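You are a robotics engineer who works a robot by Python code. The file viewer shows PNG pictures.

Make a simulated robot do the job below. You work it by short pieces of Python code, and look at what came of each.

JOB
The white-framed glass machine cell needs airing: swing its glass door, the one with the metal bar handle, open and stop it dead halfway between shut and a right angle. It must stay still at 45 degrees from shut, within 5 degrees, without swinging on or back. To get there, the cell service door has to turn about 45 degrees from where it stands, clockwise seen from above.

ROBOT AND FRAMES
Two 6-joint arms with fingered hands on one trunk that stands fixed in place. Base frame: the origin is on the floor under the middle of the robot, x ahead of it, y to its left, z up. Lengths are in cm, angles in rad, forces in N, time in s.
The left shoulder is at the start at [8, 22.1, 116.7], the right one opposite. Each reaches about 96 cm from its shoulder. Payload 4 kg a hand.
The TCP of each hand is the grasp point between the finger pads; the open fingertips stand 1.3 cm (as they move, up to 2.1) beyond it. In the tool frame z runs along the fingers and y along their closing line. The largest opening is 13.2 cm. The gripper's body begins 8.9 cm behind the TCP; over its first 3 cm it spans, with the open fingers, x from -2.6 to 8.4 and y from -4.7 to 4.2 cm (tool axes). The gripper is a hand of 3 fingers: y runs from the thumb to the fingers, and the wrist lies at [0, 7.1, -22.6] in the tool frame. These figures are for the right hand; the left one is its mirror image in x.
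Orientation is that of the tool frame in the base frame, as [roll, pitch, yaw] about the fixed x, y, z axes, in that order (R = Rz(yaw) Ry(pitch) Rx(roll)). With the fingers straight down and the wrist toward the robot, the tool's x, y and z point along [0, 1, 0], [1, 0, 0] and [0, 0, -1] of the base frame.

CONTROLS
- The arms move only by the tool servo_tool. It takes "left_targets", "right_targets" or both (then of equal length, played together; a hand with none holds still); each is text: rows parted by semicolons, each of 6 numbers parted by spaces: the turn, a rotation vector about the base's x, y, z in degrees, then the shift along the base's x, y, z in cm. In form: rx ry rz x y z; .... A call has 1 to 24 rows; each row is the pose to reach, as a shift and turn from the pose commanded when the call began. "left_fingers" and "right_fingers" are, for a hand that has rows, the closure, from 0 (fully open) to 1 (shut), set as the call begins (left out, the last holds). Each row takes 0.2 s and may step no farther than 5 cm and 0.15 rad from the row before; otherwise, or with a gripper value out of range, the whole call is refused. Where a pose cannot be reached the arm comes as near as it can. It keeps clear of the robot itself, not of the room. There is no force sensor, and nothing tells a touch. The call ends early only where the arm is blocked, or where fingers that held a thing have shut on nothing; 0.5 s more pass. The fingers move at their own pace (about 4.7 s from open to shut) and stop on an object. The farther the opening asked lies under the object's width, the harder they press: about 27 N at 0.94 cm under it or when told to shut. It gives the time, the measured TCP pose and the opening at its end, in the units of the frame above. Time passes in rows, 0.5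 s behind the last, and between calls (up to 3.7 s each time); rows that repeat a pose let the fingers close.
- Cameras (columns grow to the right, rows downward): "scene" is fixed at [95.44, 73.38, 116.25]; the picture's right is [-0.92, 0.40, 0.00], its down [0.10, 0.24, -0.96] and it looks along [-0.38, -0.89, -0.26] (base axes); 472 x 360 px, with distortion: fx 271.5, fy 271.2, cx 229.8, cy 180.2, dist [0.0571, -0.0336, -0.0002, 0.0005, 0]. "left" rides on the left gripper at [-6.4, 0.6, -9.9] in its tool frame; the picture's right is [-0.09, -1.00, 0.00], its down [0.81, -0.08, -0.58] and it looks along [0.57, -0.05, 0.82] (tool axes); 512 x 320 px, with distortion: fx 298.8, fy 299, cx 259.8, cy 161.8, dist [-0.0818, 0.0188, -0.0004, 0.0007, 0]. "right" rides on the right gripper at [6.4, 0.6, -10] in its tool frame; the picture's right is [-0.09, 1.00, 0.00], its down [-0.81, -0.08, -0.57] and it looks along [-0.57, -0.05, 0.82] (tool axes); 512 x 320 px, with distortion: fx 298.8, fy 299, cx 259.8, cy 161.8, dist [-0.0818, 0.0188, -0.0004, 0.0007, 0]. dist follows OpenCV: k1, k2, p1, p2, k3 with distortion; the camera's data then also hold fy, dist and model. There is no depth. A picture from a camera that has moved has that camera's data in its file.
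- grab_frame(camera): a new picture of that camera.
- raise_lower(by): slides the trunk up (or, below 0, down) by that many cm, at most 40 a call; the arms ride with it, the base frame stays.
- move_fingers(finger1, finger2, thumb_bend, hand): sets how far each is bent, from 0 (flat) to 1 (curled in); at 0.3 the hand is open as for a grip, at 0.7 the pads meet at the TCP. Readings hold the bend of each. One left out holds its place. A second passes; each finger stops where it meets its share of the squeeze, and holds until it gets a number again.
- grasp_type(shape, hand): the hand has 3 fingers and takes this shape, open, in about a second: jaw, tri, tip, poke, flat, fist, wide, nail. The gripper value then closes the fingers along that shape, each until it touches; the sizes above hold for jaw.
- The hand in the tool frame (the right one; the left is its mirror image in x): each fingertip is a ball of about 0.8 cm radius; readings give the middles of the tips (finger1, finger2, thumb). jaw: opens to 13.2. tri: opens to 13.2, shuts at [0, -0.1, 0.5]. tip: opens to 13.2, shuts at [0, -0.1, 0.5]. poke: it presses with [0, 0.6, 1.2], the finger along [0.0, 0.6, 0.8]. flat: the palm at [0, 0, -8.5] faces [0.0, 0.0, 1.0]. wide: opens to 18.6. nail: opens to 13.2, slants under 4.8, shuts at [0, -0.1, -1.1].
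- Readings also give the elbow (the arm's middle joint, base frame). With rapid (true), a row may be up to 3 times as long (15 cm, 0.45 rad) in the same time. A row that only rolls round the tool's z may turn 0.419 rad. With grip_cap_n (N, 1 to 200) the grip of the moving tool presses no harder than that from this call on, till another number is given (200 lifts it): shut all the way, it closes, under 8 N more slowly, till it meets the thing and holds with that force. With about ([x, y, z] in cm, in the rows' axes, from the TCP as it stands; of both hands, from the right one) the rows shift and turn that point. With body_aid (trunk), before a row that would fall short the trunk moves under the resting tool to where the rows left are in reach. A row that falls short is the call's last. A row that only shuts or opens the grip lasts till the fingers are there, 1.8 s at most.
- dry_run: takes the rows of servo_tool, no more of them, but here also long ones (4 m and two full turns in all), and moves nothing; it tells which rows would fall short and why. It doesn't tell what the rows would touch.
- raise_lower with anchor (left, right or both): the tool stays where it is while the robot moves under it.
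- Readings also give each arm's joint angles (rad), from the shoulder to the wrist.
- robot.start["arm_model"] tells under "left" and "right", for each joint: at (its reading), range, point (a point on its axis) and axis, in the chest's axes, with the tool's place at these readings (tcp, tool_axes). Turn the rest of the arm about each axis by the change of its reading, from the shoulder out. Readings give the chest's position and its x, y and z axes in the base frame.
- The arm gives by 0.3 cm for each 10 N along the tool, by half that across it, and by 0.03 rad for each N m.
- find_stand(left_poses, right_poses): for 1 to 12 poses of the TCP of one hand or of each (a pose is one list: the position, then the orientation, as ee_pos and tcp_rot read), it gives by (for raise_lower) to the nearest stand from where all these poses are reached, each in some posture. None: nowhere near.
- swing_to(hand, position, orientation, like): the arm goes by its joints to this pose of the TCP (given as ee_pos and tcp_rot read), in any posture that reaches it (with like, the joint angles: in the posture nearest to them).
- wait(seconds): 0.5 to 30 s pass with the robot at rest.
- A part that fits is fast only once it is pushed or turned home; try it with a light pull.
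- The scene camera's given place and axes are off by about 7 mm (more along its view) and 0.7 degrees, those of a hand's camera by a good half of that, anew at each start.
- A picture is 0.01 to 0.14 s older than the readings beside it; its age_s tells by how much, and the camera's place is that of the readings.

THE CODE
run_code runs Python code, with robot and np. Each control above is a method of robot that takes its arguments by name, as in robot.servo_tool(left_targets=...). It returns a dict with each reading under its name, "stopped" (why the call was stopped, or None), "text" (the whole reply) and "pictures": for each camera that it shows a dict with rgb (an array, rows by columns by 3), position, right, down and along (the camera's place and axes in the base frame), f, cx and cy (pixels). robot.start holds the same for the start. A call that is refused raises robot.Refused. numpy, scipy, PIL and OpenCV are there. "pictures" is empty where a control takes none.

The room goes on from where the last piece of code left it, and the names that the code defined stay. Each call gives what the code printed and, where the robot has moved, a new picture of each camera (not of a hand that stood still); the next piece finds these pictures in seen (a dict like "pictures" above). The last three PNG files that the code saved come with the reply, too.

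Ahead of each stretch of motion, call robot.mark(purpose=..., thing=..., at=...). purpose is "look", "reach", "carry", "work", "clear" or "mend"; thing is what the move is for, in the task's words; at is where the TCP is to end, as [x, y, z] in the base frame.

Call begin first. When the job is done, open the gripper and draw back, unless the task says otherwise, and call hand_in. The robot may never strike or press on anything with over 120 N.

Request:
begin()

```text
The code runs in /workdir/runs/start0.
t: 0.0
left_ee_pos: [72.82, 22.09, 63.69]
left_tcp_rot: [2.644, 0.001, 1.568]
left_opening: 13.17
left_shape: jaw
left_bend: [0.3, 0.3, 0.3]
left_fingertips: [[-1.23, 7.43, 0.55], [1.2, 7.42, 0.5], [0.03, -7.49, 0.4]]
left_joint angles: [0.0, 0.644, 0.0, 0.981, 0.0, -1.82, 0.0]
left_elbow: [33.47, 21.9, 89.18]
right_ee_pos: [23.06, -25.03, 129.58]
right_tcp_rot: [-3.139, 0.001, 1.572]
right_opening: 13.18
right_shape: jaw
right_bend: [0.3, 0.3, 0.3]
right_fingertips: [[1.1, 7.35, 0.55], [-1.23, 7.36, 0.53], [0.0, -7.47, 0.36]]
right_joint angles: [0.131, 1.6, 0.0, 2.117, 0.087, 1.873, -0.075]
right_elbow: [45.01, -27.29, 121.2]
trunk travel left (down, up): [-42.0, 42.0]
chest position: [0.38, -0.06, 116.71]
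chest axes: [[1.0, -0.0002, -0.0033], [0.0002, 1.0, 0.0002], [0.0033, -0.0002, 1.0]]
at 0 s; pictures: scene, right, left
```

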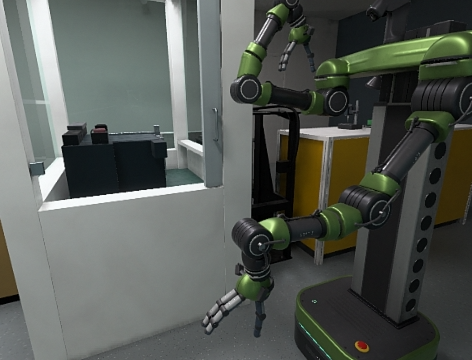

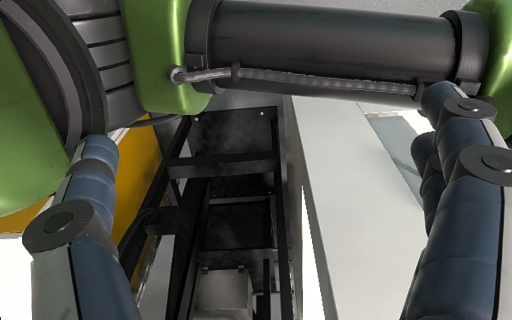

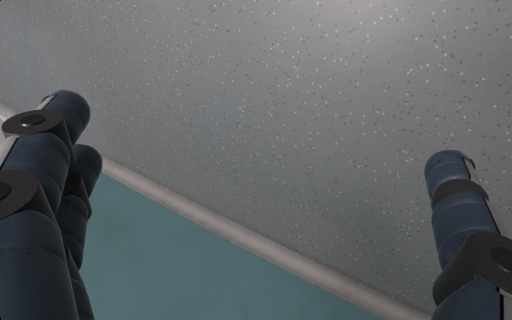

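```python
import cv2
from PIL import Image
print(robot.start.keys())
P=robot.start['pictures']
for k,v in P.items():
    print(k,{a:b for a,b in v.items() if a!='rgb'})
def save(p,name,s=3,box=None):
    im=p['rgb']
    if box: im=im[box[1]:box[3],box[0]:box[2]]
    Image.fromarray(cv2.resize(im,None,fx=s,fy=s,interpolation=cv2.INTER_CUBIC)).save(name)
save(P['scene'],'s.png',3)
save(P['scene'],'s2.png',6,(150,0,290,220))
save(P['right'],'r.png',3)
print(robot.start['arm_model'])
```

```text
dict_keys(['stopped', 'text', 't', 'left_ee_pos', 'left_tcp_rot', 'left_opening', 'left_shape', 'left_bend', 'left_fingertips', 'left_joint angles', 'left_elbow', 'right_ee_pos', 'right_tcp_rot', 'right_opening', 'right_shape', 'right_bend', 'right_fingertips', 'right_joint angles', 'right_elbow', 'trunk travel left (down, up)', 'chest position', 'chest axes', 'pictures', 'arm_model'])
scene {'position': array([ 95.44,  73.38, 116.25]), 'right': array([-0.9184,  0.3956,  0.    ]), 'down': array([ 0.1041,  0.2416, -0.9648]), 'along': array([-0.3816, -0.8861, -0.2631]), 'f': 271.5, 'cx': 229.8, 'cy': 180.2, 'fy': 271.2, 'dist': array([ 0.0571, -0.0336, -0.0002,  0.0005,  0.    ]), 'model': 'radial', 'age_s': 0.098}
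right {'position': array([ 23.71, -18.59, 139.56]), 'right': array([ 9.957e-01, -9.340e-02, -7.000e-04]), 'down': array([-0.076 , -0.815 ,  0.5745]), 'along': array([-0.0542, -0.5719, -0.8185]), 'f': 298.8, 'cx': 259.8, 'cy': 161.8, 'fy': 299.0, 'dist': array([-0.0818,  0.0188, -0.0004,  0.0007,  0.    ]), 'model': 'radial', 'age_s': 0.054}
left {'position': array([68.48, 15.65, 72.73]), 'right': array([-0.8743, -0.095 , -0.4759]), 'down': array([-0.3439,  0.8132,  0.4696]), 'along': array([ 0.3424,  0.5742, -0.7436]), 'f': 298.8, 'cx': 259.8, 'cy': 161.8, 'fy': 299.0, 'dist': array([-0.0818,  0.0188, -0.0004,  0.0007,  0.    ]), 'model': 'radial', 'age_s': 0.043}
{'left': {'at': [0.0, 0.64438, 0.0, 0.98053, 0.00017, -1.82073, 0.00087], 'range': [[-1.8675, 1.8675], [-1.15192, 2.16421], [0.0, 0.0], [0.03491, 2.56563], [-2.86234, 2.86234], [-2.00713, 2.00713], [-3.00197, 3.00197]], 'point': [[7.58, 22.11, 10.4], [7.62, 22.11, 0.03], [14.4, 22.1, -8.94], [33.27, 22.1, -27.58], [44.41, 22.1, -30.74], [67.63, 22.1, -29.41], [66.29, 22.1, -36.28]], 'axis': [[-0.0033, 0.0002, 1.0], [0.0, -1.0, 0.0002], [0.0, 0.0, 0.0], [0.0, -1.0, 0.0002], [-0.9984, -0.0001, -0.0573], [0.0, -1.0, 0.0004], [0.1914, 0.0004, 0.9815]], 'slides': [False, False, False, False, False, False, False], 'tcp': [72.37, 22.1, -52.57], 'tool_axes': [[-0.0009, 1.0, -0.0002], [0.8749, 0.0009, 0.4842], [0.4842, 0.0002, -0.8749]]}, 'right': {'at': [0.13125, 1.60029, 0.0, 2.11778, 0.08779, 1.87221, -0.0747], 'range': [[-1.8675, 1.8675], [-1.15192, 2.16421], [0.0, 0.0], [0.03491, 2.56563], [-2.86234, 2.86234], [-2.00713, 2.00713], [-3.00197, 3.00197]], 'point': [[7.58, -22.06, 10.4], [7.62, -22.06, 0.04], [18.76, -23.53, 0.41], [44.65, -26.95, 5.07], [41.85, -26.59, 16.3], [29.22, -24.92, 35.76], [24.75, -24.92, 30.37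]], 'axis': [[0.0033, -0.0002, -1.0], [-0.1309, -0.9914, -0.0002], [0.0, 0.0, 0.0], [-0.1309, -0.9914, -0.0002], [-0.5432, 0.0715, 0.8366], [-0.0577, -0.9972, 0.0478], [-0.6386, 0.0, -0.7696]], 'slides': [False, False, False, False, False, False, False], 'tcp': [22.27, -24.93, 13.16], 'tool_axes': [[0.0003, 1.0, -0.0002], [1.0, -0.0003, 0.0055], [0.0055, -0.0002, -1.0]]}}
at 0 s; pictures: s.png, s2.png, r.png
```

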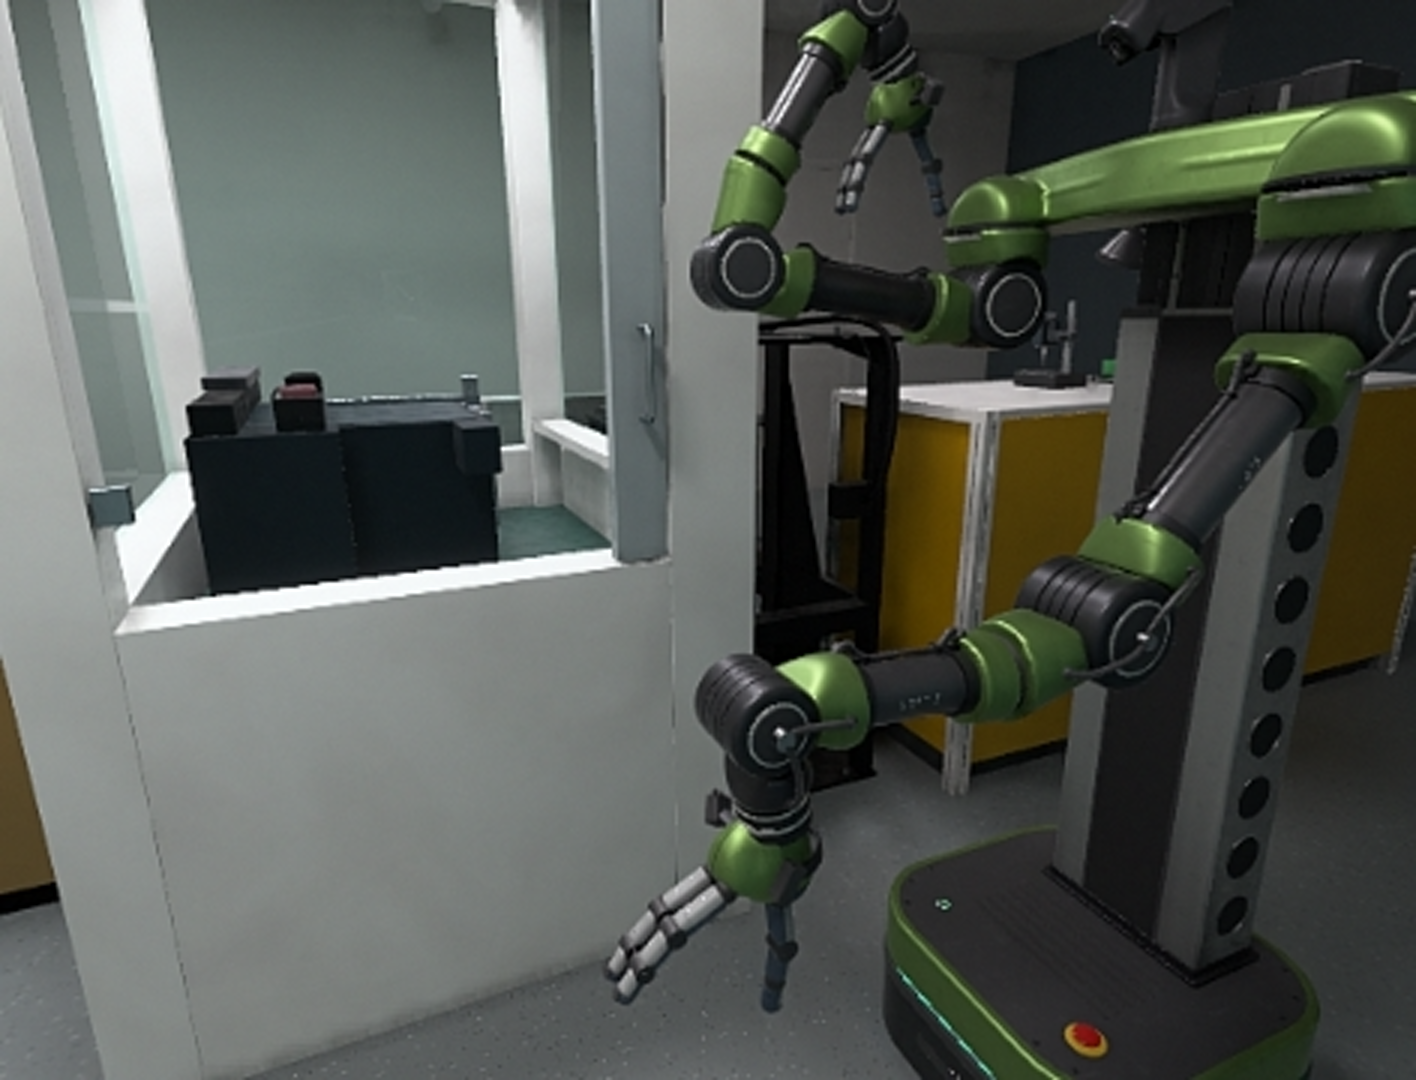

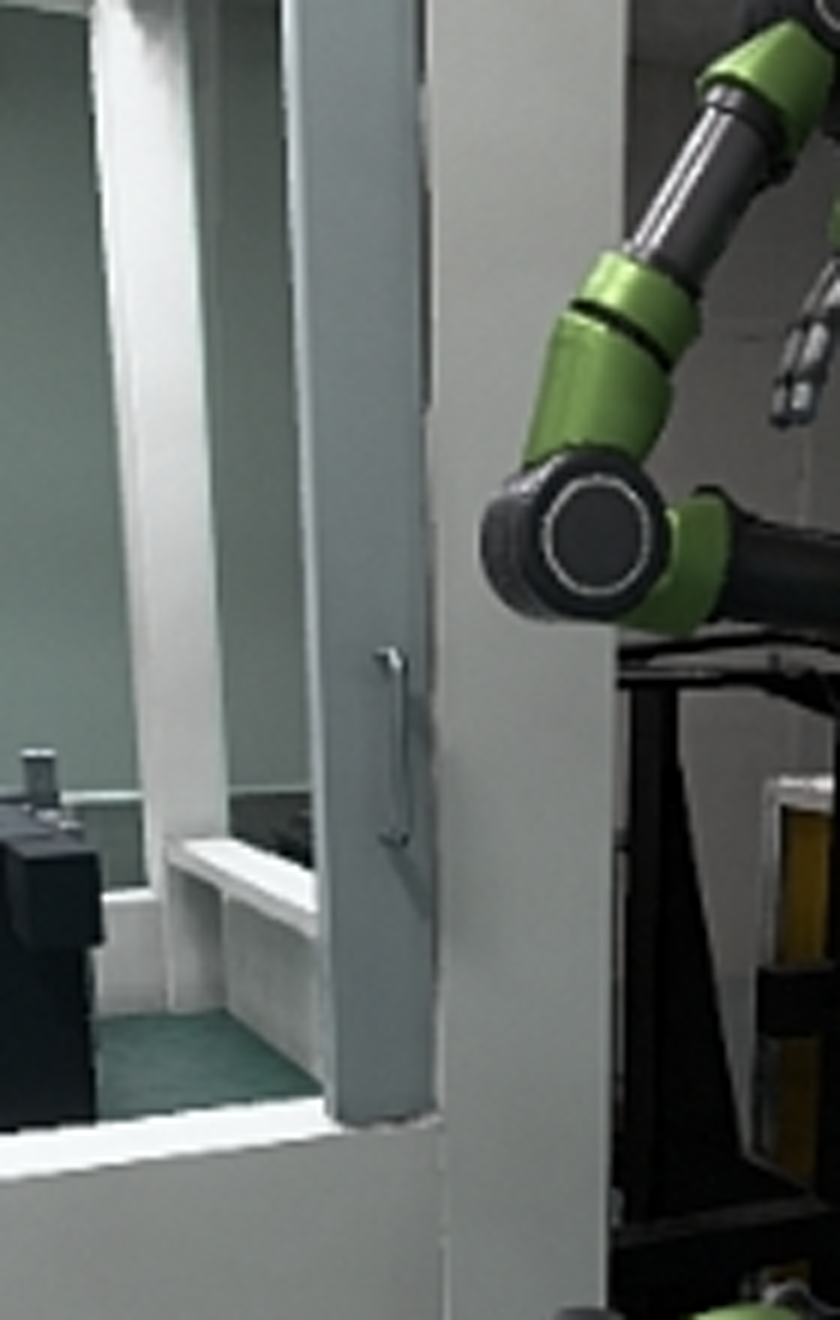

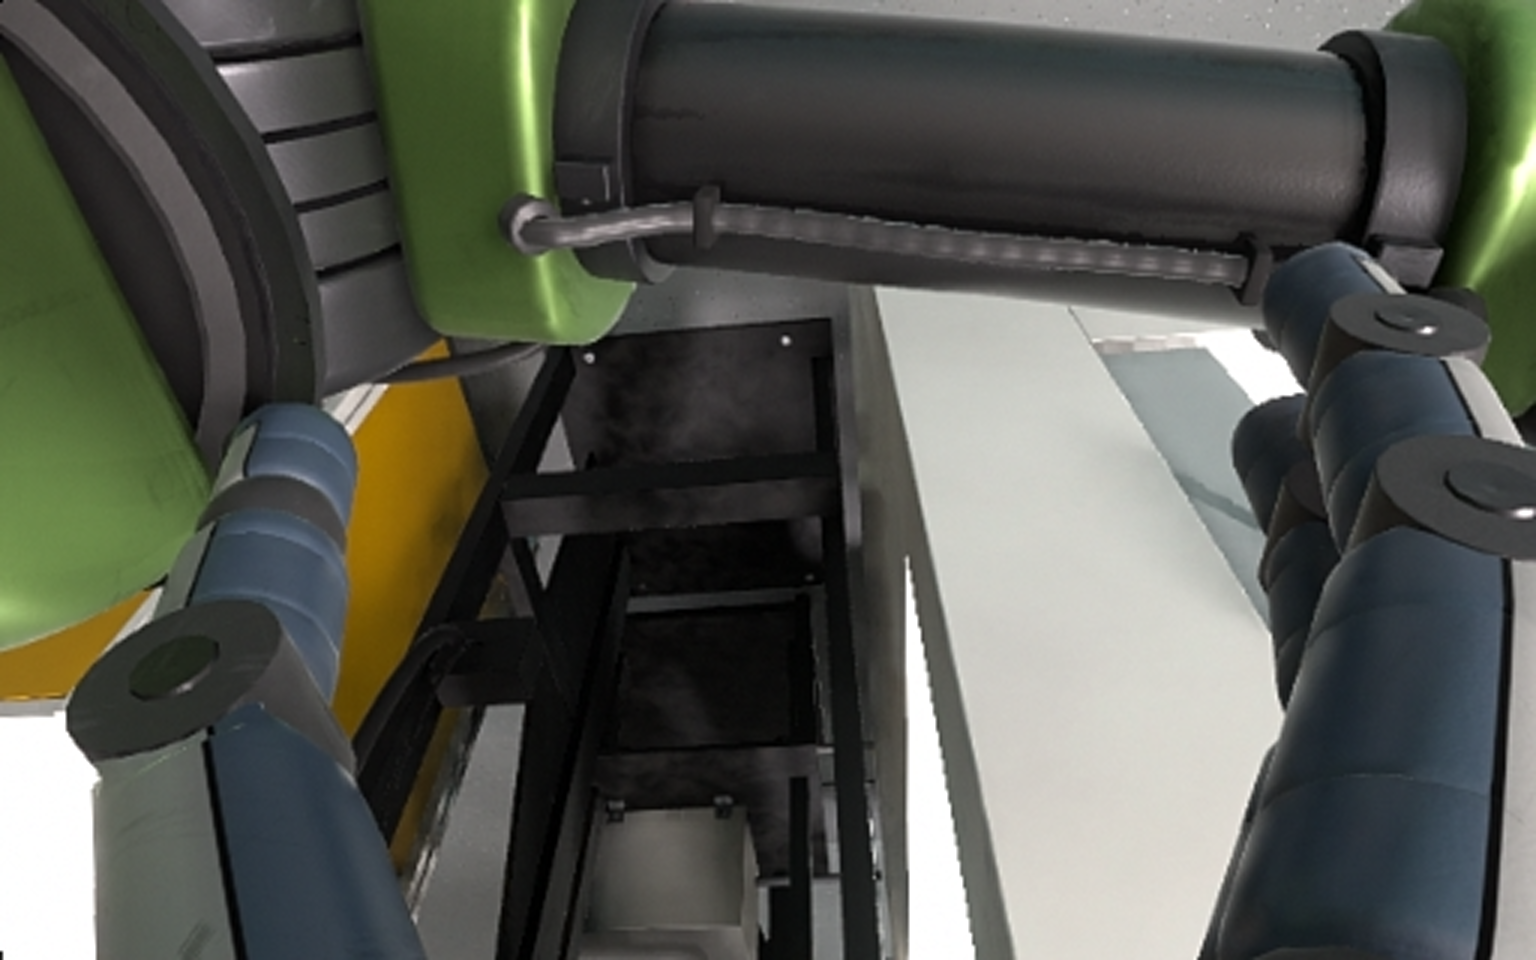

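```python
def ray(p,u,v):
    K=np.array([[p['f'],0,p['cx']],[0,p.get('fy',p['f']),p['cy']],[0,0,1]])
    x,y=cv2.undistortPoints(np.array([[[u,v]]],float),K,np.array(p['dist']))[0,0]
    d=x*np.array(p['right'])+y*np.array(p['down'])+np.array(p['along'])
    return np.array(p['position'],float),d/np.linalg.norm(d)
def hit(p,u,v,n,c):
    o,d=ray(p,u,v); n=np.array(n,float)
    return o+d*(c-n@o)/(n@d)
def proj(p,X):
    K=np.array([[p['f'],0,p['cx']],[0,p.get('fy',p['f']),p['cy']],[0,0,1]])
    X=np.atleast_2d(X)-p['position']
    Xc=np.stack([X@p['right'],X@p['down'],X@p['along']],1)
    return cv2.projectPoints(Xc,np.zeros(3),np.zeros(3),K,np.array(p['dist']))[0][:,0]
S=P['scene']
ims=[robot.grab_frame(camera='scene')['pictures']['scene']['rgb'].astype(float) for i in range(6)]
Sm=dict(S); Sm['rgb']=np.mean(ims,0).astype(np.uint8)
def q(u,v,s=3,b=(0,0)): return ((u+.5)/s-.5+b[0],(v+.5)/s-.5+b[1])
for uv in [(215,1077),(400,1023),(600,958),(750,908)]:
    print(hit(S,*q(*uv),[0,0,1],0))
save(Sm,'a.png',8,(0,120,120,240))
save(Sm,'b.png',5,(20,260,280,360))
save(Sm,'c.png',10,(180,90,260,200))
```

```text
[ 1.23019665e+02 -5.24258276e+01  1.42108547e-14]
[ 95.51902127 -51.43141162   0.        ]
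[ 6.01089107e+01 -5.16297352e+01 -1.42108547e-14]
[ 28.09450686 -52.34344174   0.        ]
at 0 s; pictures: a.png, b.png, c.png
```

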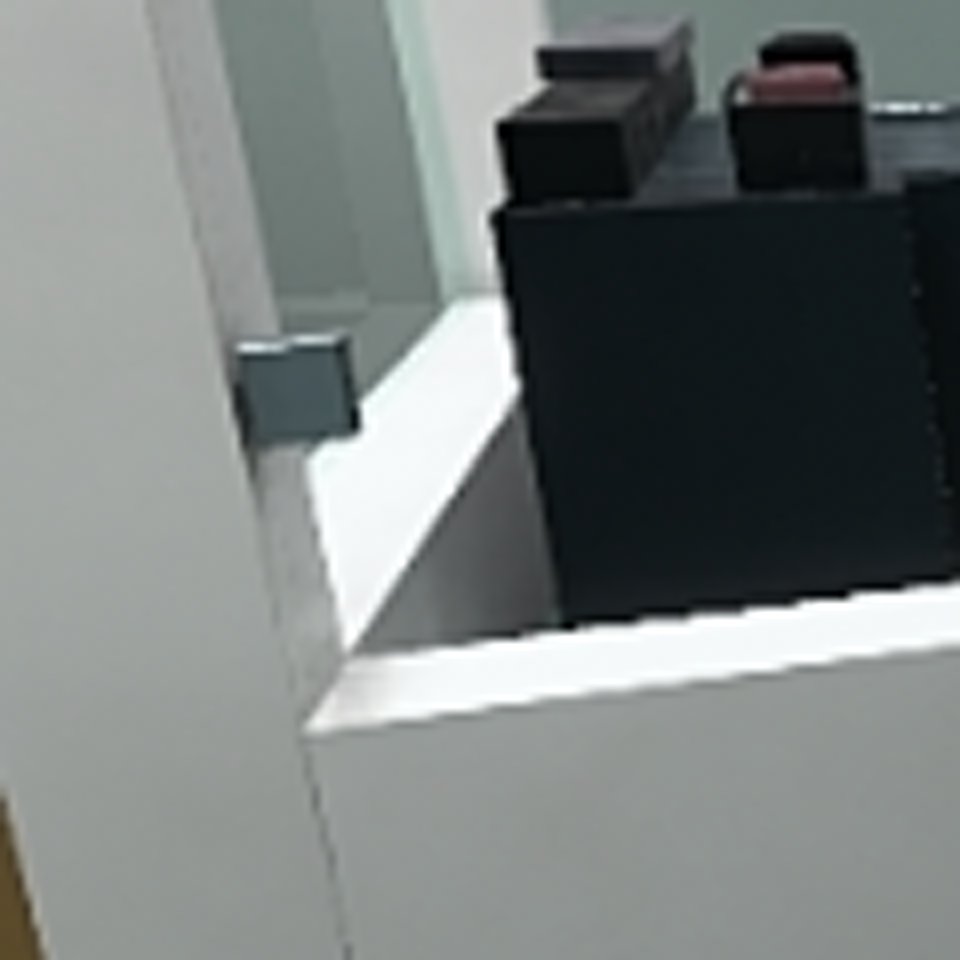

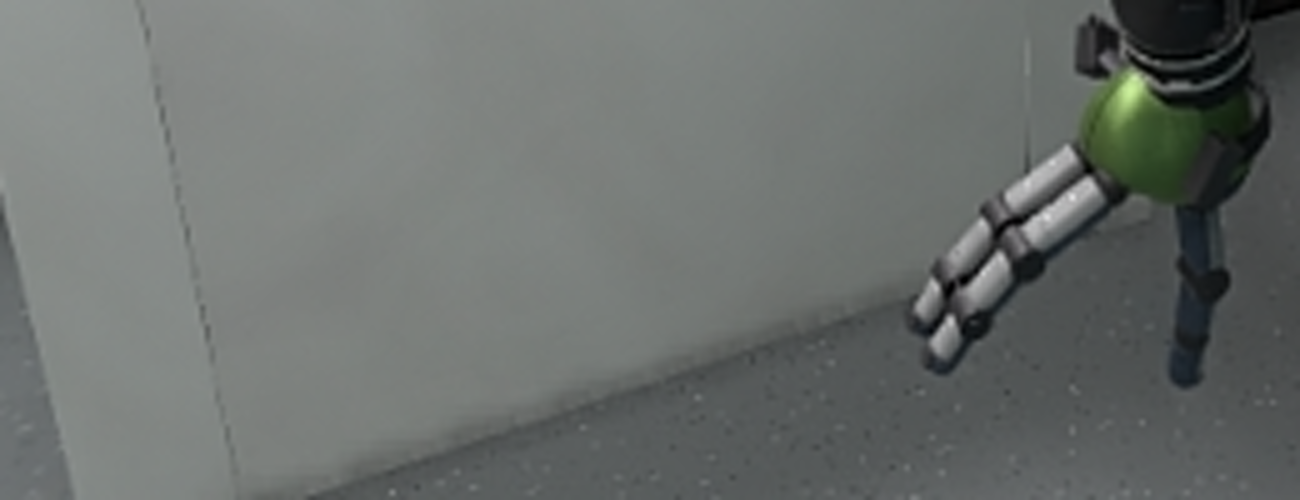

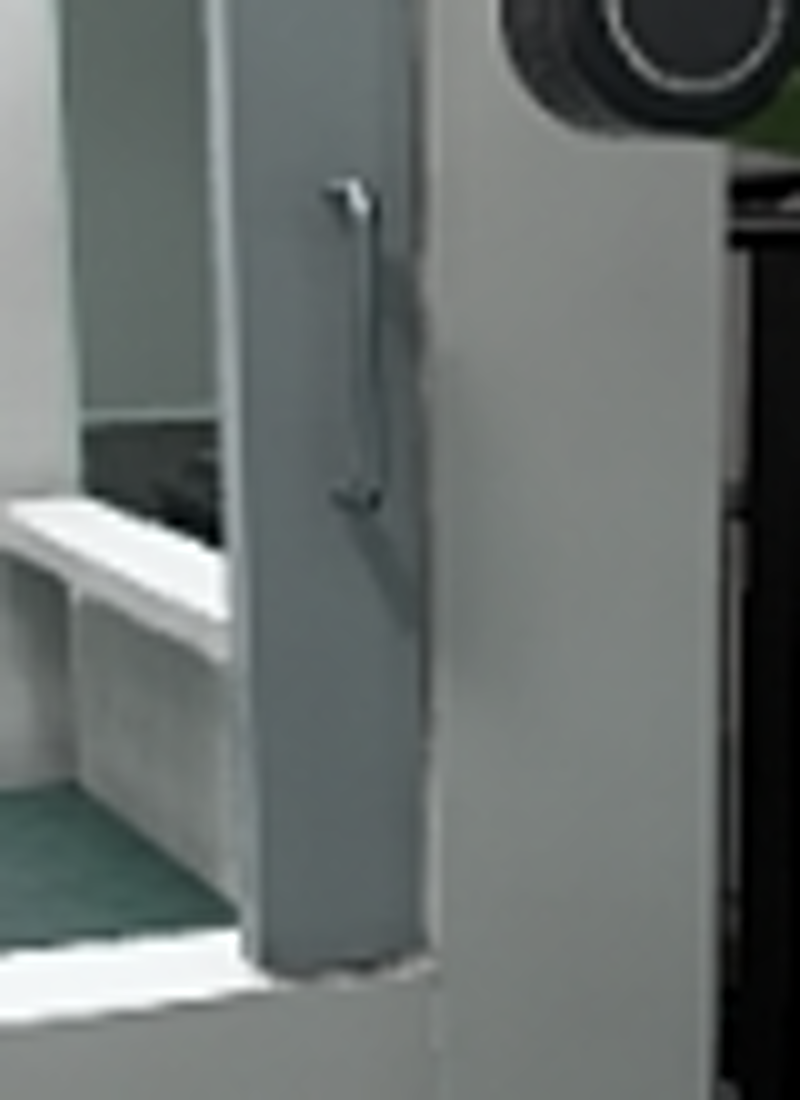

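```python
for uv in [(310,497),(600,403),(900,298),(1150,220)]:
    print(hit(S,*q(*uv,5,(20,260)),[0,0,1],0).round(1))
R0=P['right']
def tri(obs):
    A=np.zeros((3,3));b=np.zeros(3)
    for p,u,v in obs:
        o,d=ray(p,u,v);M=np.eye(3)-np.outer(d,d);A+=M;b+=M@o
    X=np.linalg.solve(A,b)
    return X,[np.round(proj(p,X)[0]-[u,v],1) for p,u,v in obs]
print('sill corner',tri([(S,*q(438,972,10,(180,90))),(R0,*q(1092,342))]))
for Y in(-48,-50,-52):
    print(Y)
    for n,uv in dict(sillL=q(305,735,8,(0,120)),hingeTL=q(238,350,8,(0,120)),hingeBR=q(360,432,8,(0,120)),sillR=q(438,972,10,(180,90)),stileL=q(265,975,10,(180,90)),stileR=q(425,955,10,(180,90)),hT=q(330,188,10,(180,90)),hB=q(338,497,10,(180,90)),postR=q(722,600,10,(180,90))).items():
        print(n,hit(S,*uv,[0,1,0],Y).round(1))
    for uv in [(878,290),(1010,955),(1092,342),(1265,630)]:
        print('  R',hit(R0,*q(*uv),[0,1,0],Y).round(1))
print(proj(S,[robot.start['left_ee_pos'],robot.start['right_ee_pos']])*3)
```

```text
[118.6 -50.3   0. ]
[ 92.4 -50.4   0. ]
[ 60.2 -51.5   0. ]
[ 28.6 -51.4   0. ]
sill corner (array([ 45.22869144, -51.5210108 ,  76.00481438]), [array([0.1, 0.1]), array([0.2, 0.1])])
-48
sillL [124.1 -48.   76.4]
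hingeTL [123.8 -48.   95.4]
hingeBR [119.7 -48.   91.1]
sillR [ 46.7 -48.   77.2]
stileL [ 55.8 -48.   78.1]
stileR [ 47.4 -48.   78.1]
hT [ 51.7 -48.  115.2]
hB [ 51.6 -48.  101.2]
postR [ 31.1 -48.   95. ]
  R [ 28.9 -48.   70.6]
  R [ 28.5 -48.  125.1]
  R [ 42.9 -48.   82.7]
  R [ 42.5 -48.  111.4]
-50
sillL [124.6 -50.   75.7]
hingeTL [124.2 -50.   95. ]
hingeBR [120.1 -50.   90.7]
sillR [ 45.9 -50.   76.5]
stileL [ 55.2 -50.   77.5]
stileR [ 46.6 -50.   77.5]
hT [ 51.  -50.  115.2]
hB [ 50.9 -50.  100.9]
postR [ 30.  -50.   94.7]
  R [ 29.3 -50.   65.9]
  R [ 28.8 -50.  124.1]
  R [ 44.2 -50.   78.9]
  R [ 43.8 -50.  109.5]
-52
sillL [125.1 -52.   75.1]
hingeTL [124.7 -52.   94.7]
hingeBR [120.5 -52.   90.2]
sillR [ 45.1 -52.   75.9]
stileL [ 54.5 -52.   76.8]
stileR [ 45.8 -52.   76.9]
hT [ 50.3 -52.  115.2]
hB [ 50.2 -52.  100.7]
postR [ 28.9 -52.   94.3]
  R [ 29.6 -52.   61.2]
  R [ 29.1 -52.  123.1]
  R [ 45.5 -52.   75. ]
  R [ 45.1 -52.  107.6]
[[695.39441989 977.10132022]
 [893.29776296 214.07004661]]
at 0 s; pictures: none, as the robot has not moved
```

```python
from scipy.spatial.transform import Rotation as Ro
from scipy.optimize import least_squares
np.set_printoptions(precision=2,suppress=True,linewidth=160)
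AM=robot.start['arm_model']
CH=np.array(robot.start['chest position']); CA=np.array(robot.start['chest axes']).T
def fk(h,qq,ch=None):
    m=AM[h]; ch=CH if ch is None else ch
    R=np.eye(3);t=np.zeros(3);pts=[]
    for i in range(7):
        a=np.array(m['axis'][i]);p=np.array(m['point'][i])
        pts.append(ch+CA@(R@p+t))
        if np.linalg.norm(a)<.5: continue
        Ri=Ro.from_rotvec(a/np.linalg.norm(a)*(qq[i]-m['at'][i])).as_matrix()
        t=R@(p-Ri@p)+t;R=R@Ri
    return ch+CA@(R@np.array(m['tcp'])+t),Ro.from_matrix(CA@R@np.array(m['tool_axes']).T).as_matrix(),np.array(pts)
IDX=[0,1,3,4,5,6]
def ik(h,p,R,q0,ch=None):
    rg=np.array(AM[h]['range'])[IDX]
    def full(x):
        z=np.zeros(7);z[IDX]=x;return z
    def f(x):
        pp,RR,_=fk(h,full(x),ch)
        return np.r_[pp-p,30*Ro.from_matrix(RR@R.T).as_rotvec()]
    s=least_squares(f,np.clip(np.array(q0)[IDX],rg[:,0]+1e-4,rg[:,1]-1e-4),bounds=(rg[:,0],rg[:,1]))
    return full(s.x),np.linalg.norm(s.fun)
qL0=np.array(robot.start['left_joint angles']);qR0=np.array(robot.start['right_joint angles'])
print(fk('left',qL0)[0],fk('right',qR0)[0])
def Rg(th):
    t=np.radians(th);z=np.array([np.cos(t),np.sin(t),0]);y=np.array([np.sin(t),-np.cos(t),0])
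    return np.stack([np.cross(y,z),y,z],1)
def Rz(d): return Ro.from_euler('z',d,degrees=True).as_matrix()
H=np.array([124.5,-54,108]);B=np.array([50.5,-46.8,108])
for th in(-60,-65,-70):
    qq=np.array([-1.1,.7,0,1.2,.5,-1,.5]);print(th)
    for a in (0,10,20,30,40,45,48):
        p=H+Rz(-a)@(B-H);qq,e=ik('left',p,Rg(th-a),qq);pts=fk('left',qq)[2]
        print(a,p,qq,round(e,2),pts[3],pts[5])
    p=H+Rz(-45)@(B-H)-8*Rg(th-45)[:,2];print('back',ik('left',p,Rg(th-45),qq))
pr,Rr,_=fk('right',qR0)
for d in([-5,2,17],[-6,3,18],[-4,3,19]):
    qq,e=ik('right',pr+d,Rr,qR0);print(d,qq,e,fk('right',qq)[2][[3,5]])
```

```text
[72.59 22.03 63.9 ] [ 22.72 -24.98 129.8 ]
-60
0 [ 50.5 -46.8 108. ] [-1.13  0.74  0.    1.43 -1.05 -0.94 -0.78] 0.0 [20.09 -3.42 91.71] [ 33.1 -30.8 108. ]
10 [ 52.87 -34.06 108.  ] [-0.89  0.52  0.    1.86 -0.48 -0.87 -1.24] 0.0 [21.79  5.18 85.97] [ 38.52 -15.28 108.  ]
20 [ 57.43 -21.92 108.  ] [-0.54  0.45  0.    1.98  0.21 -0.87 -1.71] 0.0 [24.9  11.97 84.57] [ 46.55  -0.94 108.  ]
30 [ 64.01 -10.76 108.  ] [-0.21  0.55  0.    1.79  0.84 -0.97 -2.13] 0.0 [30.43 17.35 86.79] [ 56.95  11.79 108.  ]
40 [ 72.44  -0.92 108.  ] [ 0.01  0.82  0.    1.28  1.29 -1.13 -2.55] 0.0 [38.01 22.28 93.91] [ 69.4   22.52 108.  ]
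45 [ 77.27   3.42 108.  ] [ 0.07  1.06  0.    0.8   1.46 -1.22 -2.83] 0.0 [ 42.52  24.57 101.8 ] [ 76.28  27.04 108.  ]
48 [ 80.33   5.81 108.  ] [ 0.1   1.24  0.    0.46  1.52 -1.26 -3.  ] 1.56 [ 44.48  25.8  108.01] [ 78.7   29.32 108.42]
back (array([ 0.18,  1.22,  0.  ,  0.48,  1.53, -1.31, -3.  ]), np.float64(0.469081792118295))
-65
0 [ 50.5 -46.8 108. ] [-1.09  0.73  0.    1.46 -0.93 -0.87 -0.86] 0.0 [20.76 -2.64 91.26] [ 34.56 -29.34 108.  ]
10 [ 52.87 -34.06 108.  ] [-0.84  0.52  0.    1.85 -0.32 -0.83 -1.35] 0.0 [22.58  5.68 86.05] [ 40.21 -14.1  108.  ]
20 [ 57.43 -21.92 108.  ] [-0.5   0.47  0.    1.94  0.37 -0.88 -1.82] 0.0 [25.93 12.24 85.05] [ 48.42  -0.07 108.  ]
30 [ 64.01 -10.76 108.  ] [-0.19  0.59  0.    1.72  0.96 -1.01 -2.22] 0.0 [31.64 17.53 87.72] [ 58.94  12.32 108.  ]
40 [ 72.44  -0.92 108.  ] [ 0.01  0.88  0.    1.17  1.37 -1.19 -2.63] 0.0 [39.31 22.37 95.74] [ 71.45  22.7  108.  ]
45 [ 77.27   3.42 108.  ] [ 0.07  1.18  0.    0.55  1.52 -1.3  -2.97] 0.0 [ 44.07  24.6  106.09] [ 78.34  27.03 108.  ]
48 [ 80.33   5.81 108.  ] [ 0.1   1.25  0.    0.44  1.52 -1.32 -3.  ] 3.12 [ 44.61  25.73 108.55] [ 78.84  29.19 108.77]
back (array([ 0.17,  1.24,  0.  ,  0.45,  1.53, -1.35, -3.  ]), np.float64(2.4783438909008413))
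-70
0 [ 50.5 -46.8 108. ] [-1.06  0.72  0.    1.48 -0.79 -0.8  -0.96] 0.0 [21.49 -1.95 90.98] [ 36.14 -28.02 108.  ]
10 [ 52.87 -34.06 108.  ] [-0.8   0.53  0.    1.84 -0.14 -0.8  -1.47] 0.0 [23.44  6.09 86.27] [ 42.   -13.07 108.  ]
20 [ 57.43 -21.92 108.  ] [-0.47  0.5   0.    1.89  0.53 -0.89 -1.92] 0.0 [27.02 12.43 85.64] [ 50.36   0.63 108.  ]
30 [ 64.01 -10.76 108.  ] [-0.17  0.63  0.    1.64  1.07 -1.06 -2.3 ] 0.0 [32.88 17.64 88.76] [ 60.97  12.68 108.  ]
40 [ 72.44  -0.92 108.  ] [ 0.01  0.95  0.    1.03  1.43 -1.26 -2.71] 0.0 [40.64 22.37 97.87] [ 73.51  22.7  108.  ]
45 [ 77.27   3.42 108.  ] [ 0.07  1.23  0.    0.47  1.53 -1.35 -3.  ] 1.28 [ 44.52  24.52 107.74] [ 78.85  26.85 108.34]
48 [ 80.33   5.81 108.  ] [ 0.1   1.26  0.    0.42  1.52 -1.37 -3.  ] 4.68 [ 44.72  25.64 109.  ] [ 78.96  28.98 109.06]
back (array([ 0.16,  1.26,  0.  ,  0.42,  1.53, -1.39, -3.  ]), np.float64(4.480894251608891))
[-5, 2, 17] [ 0.05  2.07  0.    1.61  0.03  1.91 -0.03] 3.493174931242023e-14 [[ 39.01 -23.73 138.07]
 [ 24.75 -22.99 169.37]]
[-6, 3, 18] [-0.01  2.11  0.    1.58 -0.01  1.9   0.  ] 4.106688700703854e-09 [[ 38.26 -21.87 139.18]
 [ 23.75 -21.99 170.37]]
[-4, 3, 19] [-0.01  2.11  0.    1.51 -0.01  1.97  0.  ] 2.7307537054640366e-14 [[ 38.18 -21.9  139.29]
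 [ 25.75 -21.99 171.37]]
at 0 s; pictures: none, as the robot has not moved
```

```python
TH=-57
pre=B-11*Rg(TH)[:,2]
qpre,e=ik('left',pre,Rg(TH),[-1.1,.6,0,1.7,-1,-1,-.9]);print(pre,qpre,e)
qR1,e=ik('right',pr+[-5,3,17],Rr,qR0);print(qR1)
def camL(p,R):
    c=dict(P['left']);c['position']=p+R@[-6.4,.6,-9.9];c['right']=R@[-.09,-1,0];c['down']=R@[.81,-.08,-.58];c['along']=R@[.57,-.05,.82];return c
F=np.array([[124,-53,93],[124.5,-51,75.5],[50.5,-47,115],[50.5,-47,101],[45,-51,76],[124,-53,165]])
for s in np.linspace(0,1,11):
    qq=qL0+(qpre-qL0)*s;p,R,pts=fk('left',qq);c=camL(p,R)
    print(round(s,1),p,'wr',pts[5],'el',pts[3],c['along'],proj(c,F).clip(-999,999).round().astype(int).tolist())
```

```text
[ 44.51 -37.57 108.  ] [-1.18  0.51  0.    1.86 -1.04 -1.12 -0.93] 2.6595525202771862e-11
[-0.01  2.07  0.    1.61 -0.01  1.91  0.  ]
0.0 [72.59 22.03 63.9 ] wr [67.91 22.03 87.07] el [33.55 22.04 89.01] [ 0.35  0.57 -0.74] [[793, 829], [999, 999], [256, 262], [224, 308], [117, 416], [536, 263]]
0.1 [75.25 15.61 67.12] wr [67.18 15.01 89.33] el [33.01 19.07 88.69] [ 0.57  0.53 -0.63] [[999, 999], [999, 999], [337, 263], [305, 314], [199, 427], [770, 264]]
0.2 [76.79  8.58 70.86] wr [65.44  8.21 91.59] el [32.13 16.23 88.36] [ 0.75  0.44 -0.49] [[-999, -999], [-999, -999], [428, 263], [393, 323], [276, 449], [999, 810]]
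0.3 [77.04  1.17 75.02] wr [62.74  1.78 93.84] el [30.93 13.55 88.04] [ 0.89  0.31 -0.34] [[-432, -259], [-97, -181], [545, 260], [502, 337], [358, 489], [-999, 999]]
0.4 [75.9  -6.32 79.5 ] wr [59.17 -4.11 96.06] el [29.44 11.08 87.73] [ 0.97  0.15 -0.18] [[-25, 0], [67, -41], [767, 259], [686, 375], [460, 571], [-999, 399]]
0.5 [ 73.37 -13.6   84.21] wr [54.82 -9.35 98.23] el [27.69  8.84 87.42] [ 1.   -0.02 -0.02] [[104, 61], [169, 12], [999, 658], [999, 999], [730, 934], [-116, 284]]
0.6 [ 69.51 -20.37  89.04] wr [ 49.81 -13.81 100.35] el [25.7   6.86 87.11] [ 0.97 -0.19  0.14] [[203, 85], [256, 33], [-999, 999], [999, 999], [999, 999], [50, 285]]
0.7 [ 64.47 -26.35  93.9 ] wr [ 44.3 -17.4 102.4] el [23.53  5.17 86.81] [ 0.9  -0.35  0.27] [[291, 88], [339, 30], [-823, 287], [-999, -342], [999, 999], [163, 281]]
0.8 [ 58.45 -31.32  98.73] wr [ 38.44 -20.07 104.37] el [21.2   3.77 86.52] [ 0.78 -0.48  0.39] [[376, 69], [426, 2], [-52, 225], [-61, 25], [-999, -999], [257, 270]]
0.9 [ 51.71 -35.1  103.45] wr [ 32.38 -21.77 106.24] el [18.77  2.69 86.23] [ 0.64 -0.59  0.49] [[466, 27], [525, -59], [122, 196], [130, 11], [-999, -999], [343, 249]]
1.0 [ 44.51 -37.57 108.  ] wr [ 26.29 -22.51 108.  ] el [16.26  1.92 85.94] [ 0.49 -0.66  0.57] [[572, -51], [706, -221], [251, 146], [269, -53], [-999, -999], [426, 217]]
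at 0 s; pictures: none, as the robot has not moved
```

```python
def Rof(r): return Ro.from_euler('xyz',r).as_matrix()
cmd={h:(np.array(robot.start[h+'_ee_pos'],float),Rof(robot.start[h+'_tcp_rot'])) for h in('left','right')}
def rows(h,poses):
    p0,R0_=cmd[h]
    return '; '.join(' '.join('%.3f'%v for v in np.r_[Ro.from_matrix(R@R0_.T).as_rotvec(degrees=True),p-p0]) for p,R in poses)
def ease(n,r=.3):
    t=(np.arange(n)+.5)/n;v=np.minimum(1,np.minimum(t,1-t)/r);v=np.sin(v*np.pi/2);return np.cumsum(v)/v.sum()
off=cmd['left'][0]-fk('left',qL0)[0]
def pathL(s):
    p,R,_=fk('left',qL0+(qpre-qL0)*s);return p+off*(1-s),R
E=ease(18)
L1=[pathL(.62*s) for s in E]
R1=[(cmd['right'][0]+np.array([-5,3,17])*s,cmd['right'][1]) for s in E]
print(robot.dry_run(left_targets=rows('left',L1),right_targets=rows('right',R1))['text'])
E2=np.linspace(0,1,21)[1:]
Lall=[pathL(s) for s in E2]+[(B,Rg(TH))]
Rall=[(cmd['right'][0]+np.array([-5,3,17])*min(1,s/.62),cmd['right'][1]) for s in np.r_[E2,1]]
print(robot.dry_run(left_targets=rows('left',Lall),right_targets=rows('right',Rall))['text'])
```

```text
every row is in reach
left fingertips at the last pose, as now bent (base frame): [[65.9, -27.9, 93.0], [67.2, -27.1, 94.9], [71.3, -16.1, 85.7]]
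right fingertips at the last pose, as now bent (base frame): [[25.4, -20.8, 146.2], [25.4, -23.2, 146.2], [10.5, -21.9, 146.3]]
every row is in reach
left fingertips at the last pose, as now bent (base frame): [[44.4, -51.2, 106.9], [44.4, -51.2, 109.3], [56.9, -43.1, 108.0]]
right fingertips at the last pose, as now bent (base frame): [[25.4, -20.8, 146.2], [25.4, -23.2, 146.2], [10.5, -21.9, 146.3]]
at 0 s; pictures: scene
```

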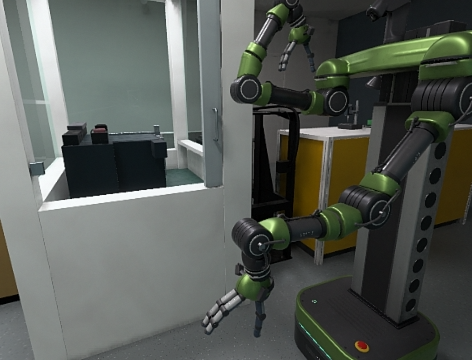

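```python
LOG=[]
def go(L=None,Rr_=None,**kw):
    a={}
    if L: a['left_targets']=rows('left',L)
    if Rr_: a['right_targets']=rows('right',Rr_)
    r=robot.servo_tool(**a,**kw)
    if L: cmd['left']=L[-1]
    if Rr_: cmd['right']=Rr_[-1]
    print(r['text']);print('stopped',r['stopped'])
    print('err',np.array(r['left_ee_pos'])-cmd['left'][0],Ro.from_matrix(Rof(r['left_tcp_rot'])@cmd['left'][1].T).as_rotvec(degrees=True))
    LOG.append(r);return r
def grab(c,n=4):
    ps=[robot.grab_frame(camera=c)['pictures'][c] for i in range(n)]
    p=dict(ps[-1]);p['rgb']=np.mean([x['rgb'] for x in ps],0).astype(np.uint8);return p
robot.mark(purpose='reach',thing="the glass door's metal bar handle",at=[50.5,-46.8,108])
r=go(L1,R1)
C1=grab('left');save(C1,'l.png',3)
```

```text
t: 5.0
left_ee_pos: [68.51, -21.58, 89.99]
left_tcp_rot: [2.059, -0.884, 0.57]
left_opening: 13.17
left_shape: jaw
left_bend: [0.3, 0.3, 0.3]
left_fingertips: [[-1.23, 7.43, 0.55], [1.2, 7.42, 0.5], [0.03, -7.49, 0.4]]
left_joint angles: [-0.737, 0.557, 0.0, 1.543, -0.646, -1.391, -0.572]
left_elbow: [24.93, 6.65, 86.87]
right_ee_pos: [17.96, -21.81, 146.67]
right_tcp_rot: [-3.139, 0.001, 1.572]
right_opening: 13.18
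right_shape: jaw
right_bend: [0.3, 0.3, 0.3]
right_fingertips: [[1.1, 7.35, 0.55], [-1.23, 7.36, 0.53], [0.0, -7.47, 0.36]]
right_joint angles: [-0.017, 2.072, 0.0, 1.611, -0.012, 1.904, 0.01]
right_elbow: [39.26, -21.38, 138.16]
left joints allow a turn about the tool's z of: [1.92, -3.84]
right joints allow a turn about the tool's z of: [1.92, -1.92]
trunk travel left (down, up): [-42.0, 42.0]
chest position: [0.36, -0.05, 116.74]
chest axes: [[1.0, 0.0, -0.0025], [0.0, 1.0, 0.0008], [0.0025, -0.0008, 1.0]]
stopped None
err [-0.17  0.03  0.06] [-0.24 -0.18  0.35]
at 5 s; pictures: scene, right, left, l.png
```

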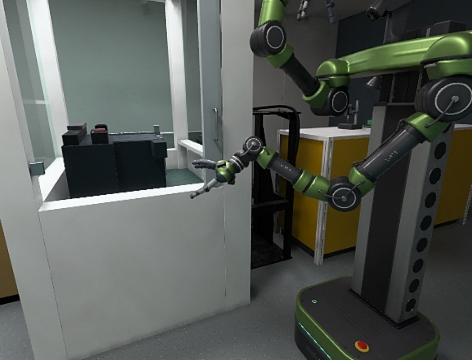

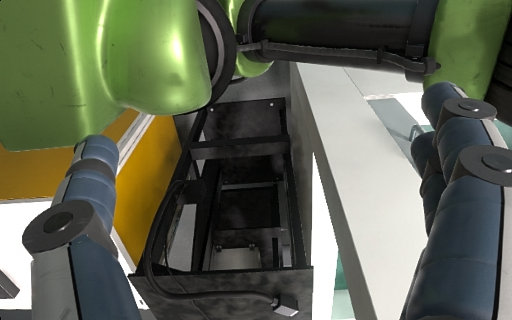

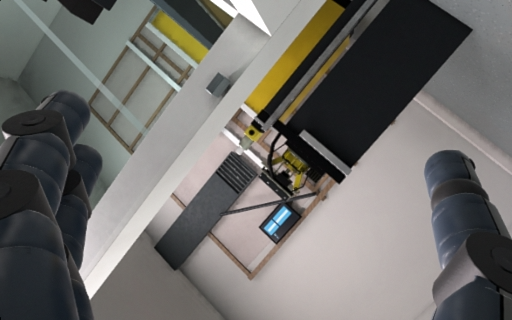

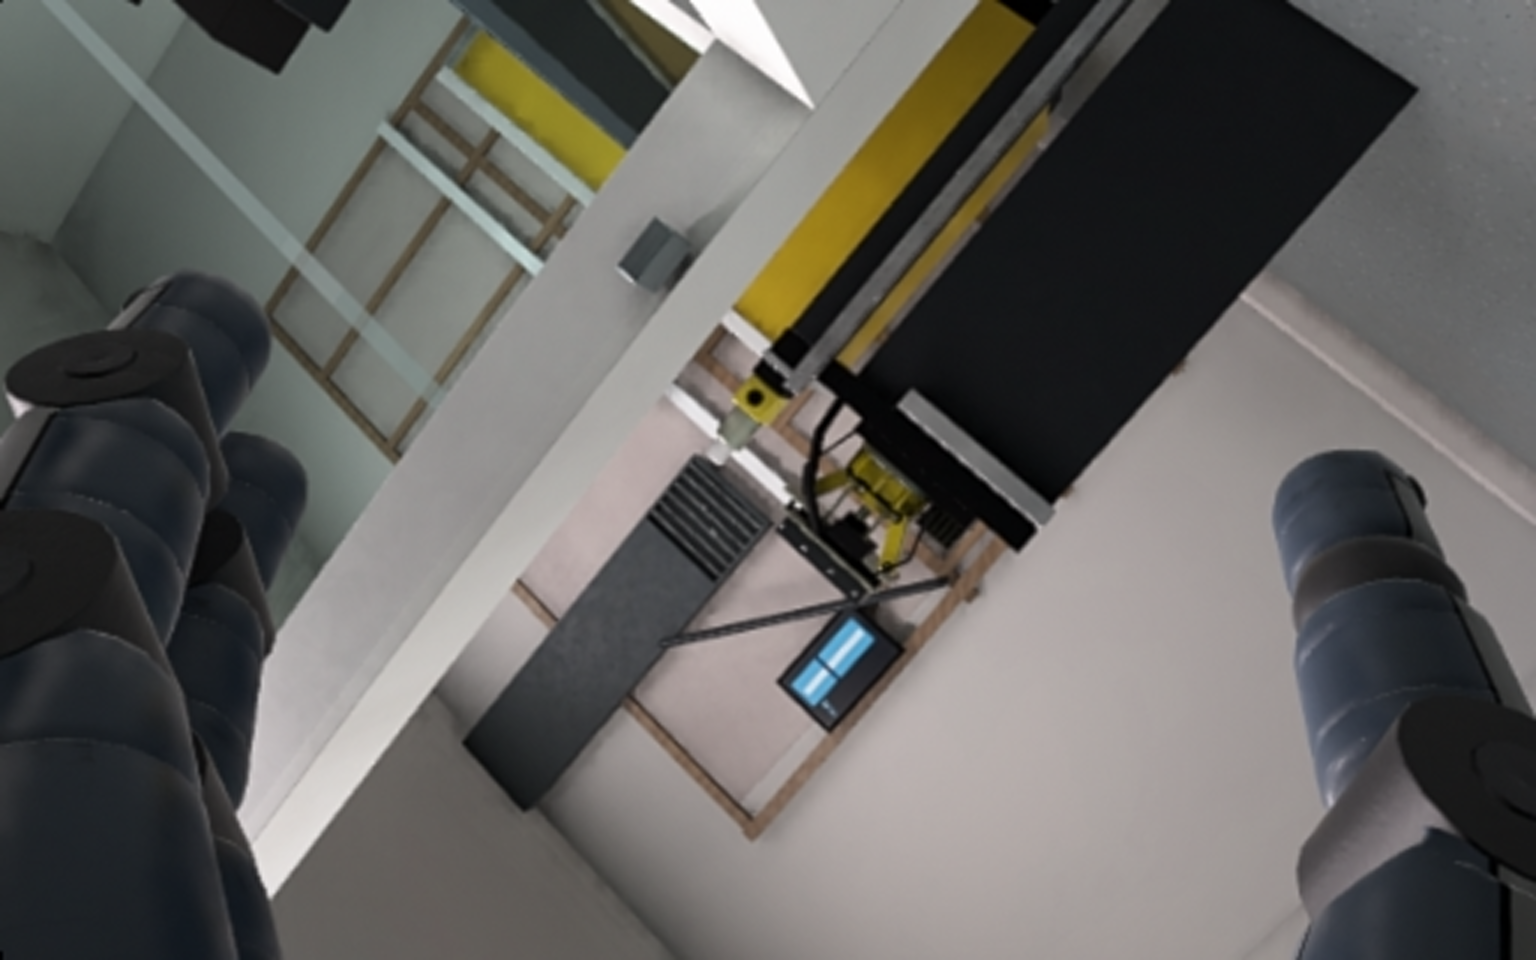

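```python
R1c=grab('right');S1=grab('scene',6)
save(C1,'a.png',12,(195,0,295,110))
save(R1c,'b.png',10,(350,70,450,160))
save(S1,'c.png',3)
```

```text
at 5 s; pictures: a.png, b.png, c.png
```

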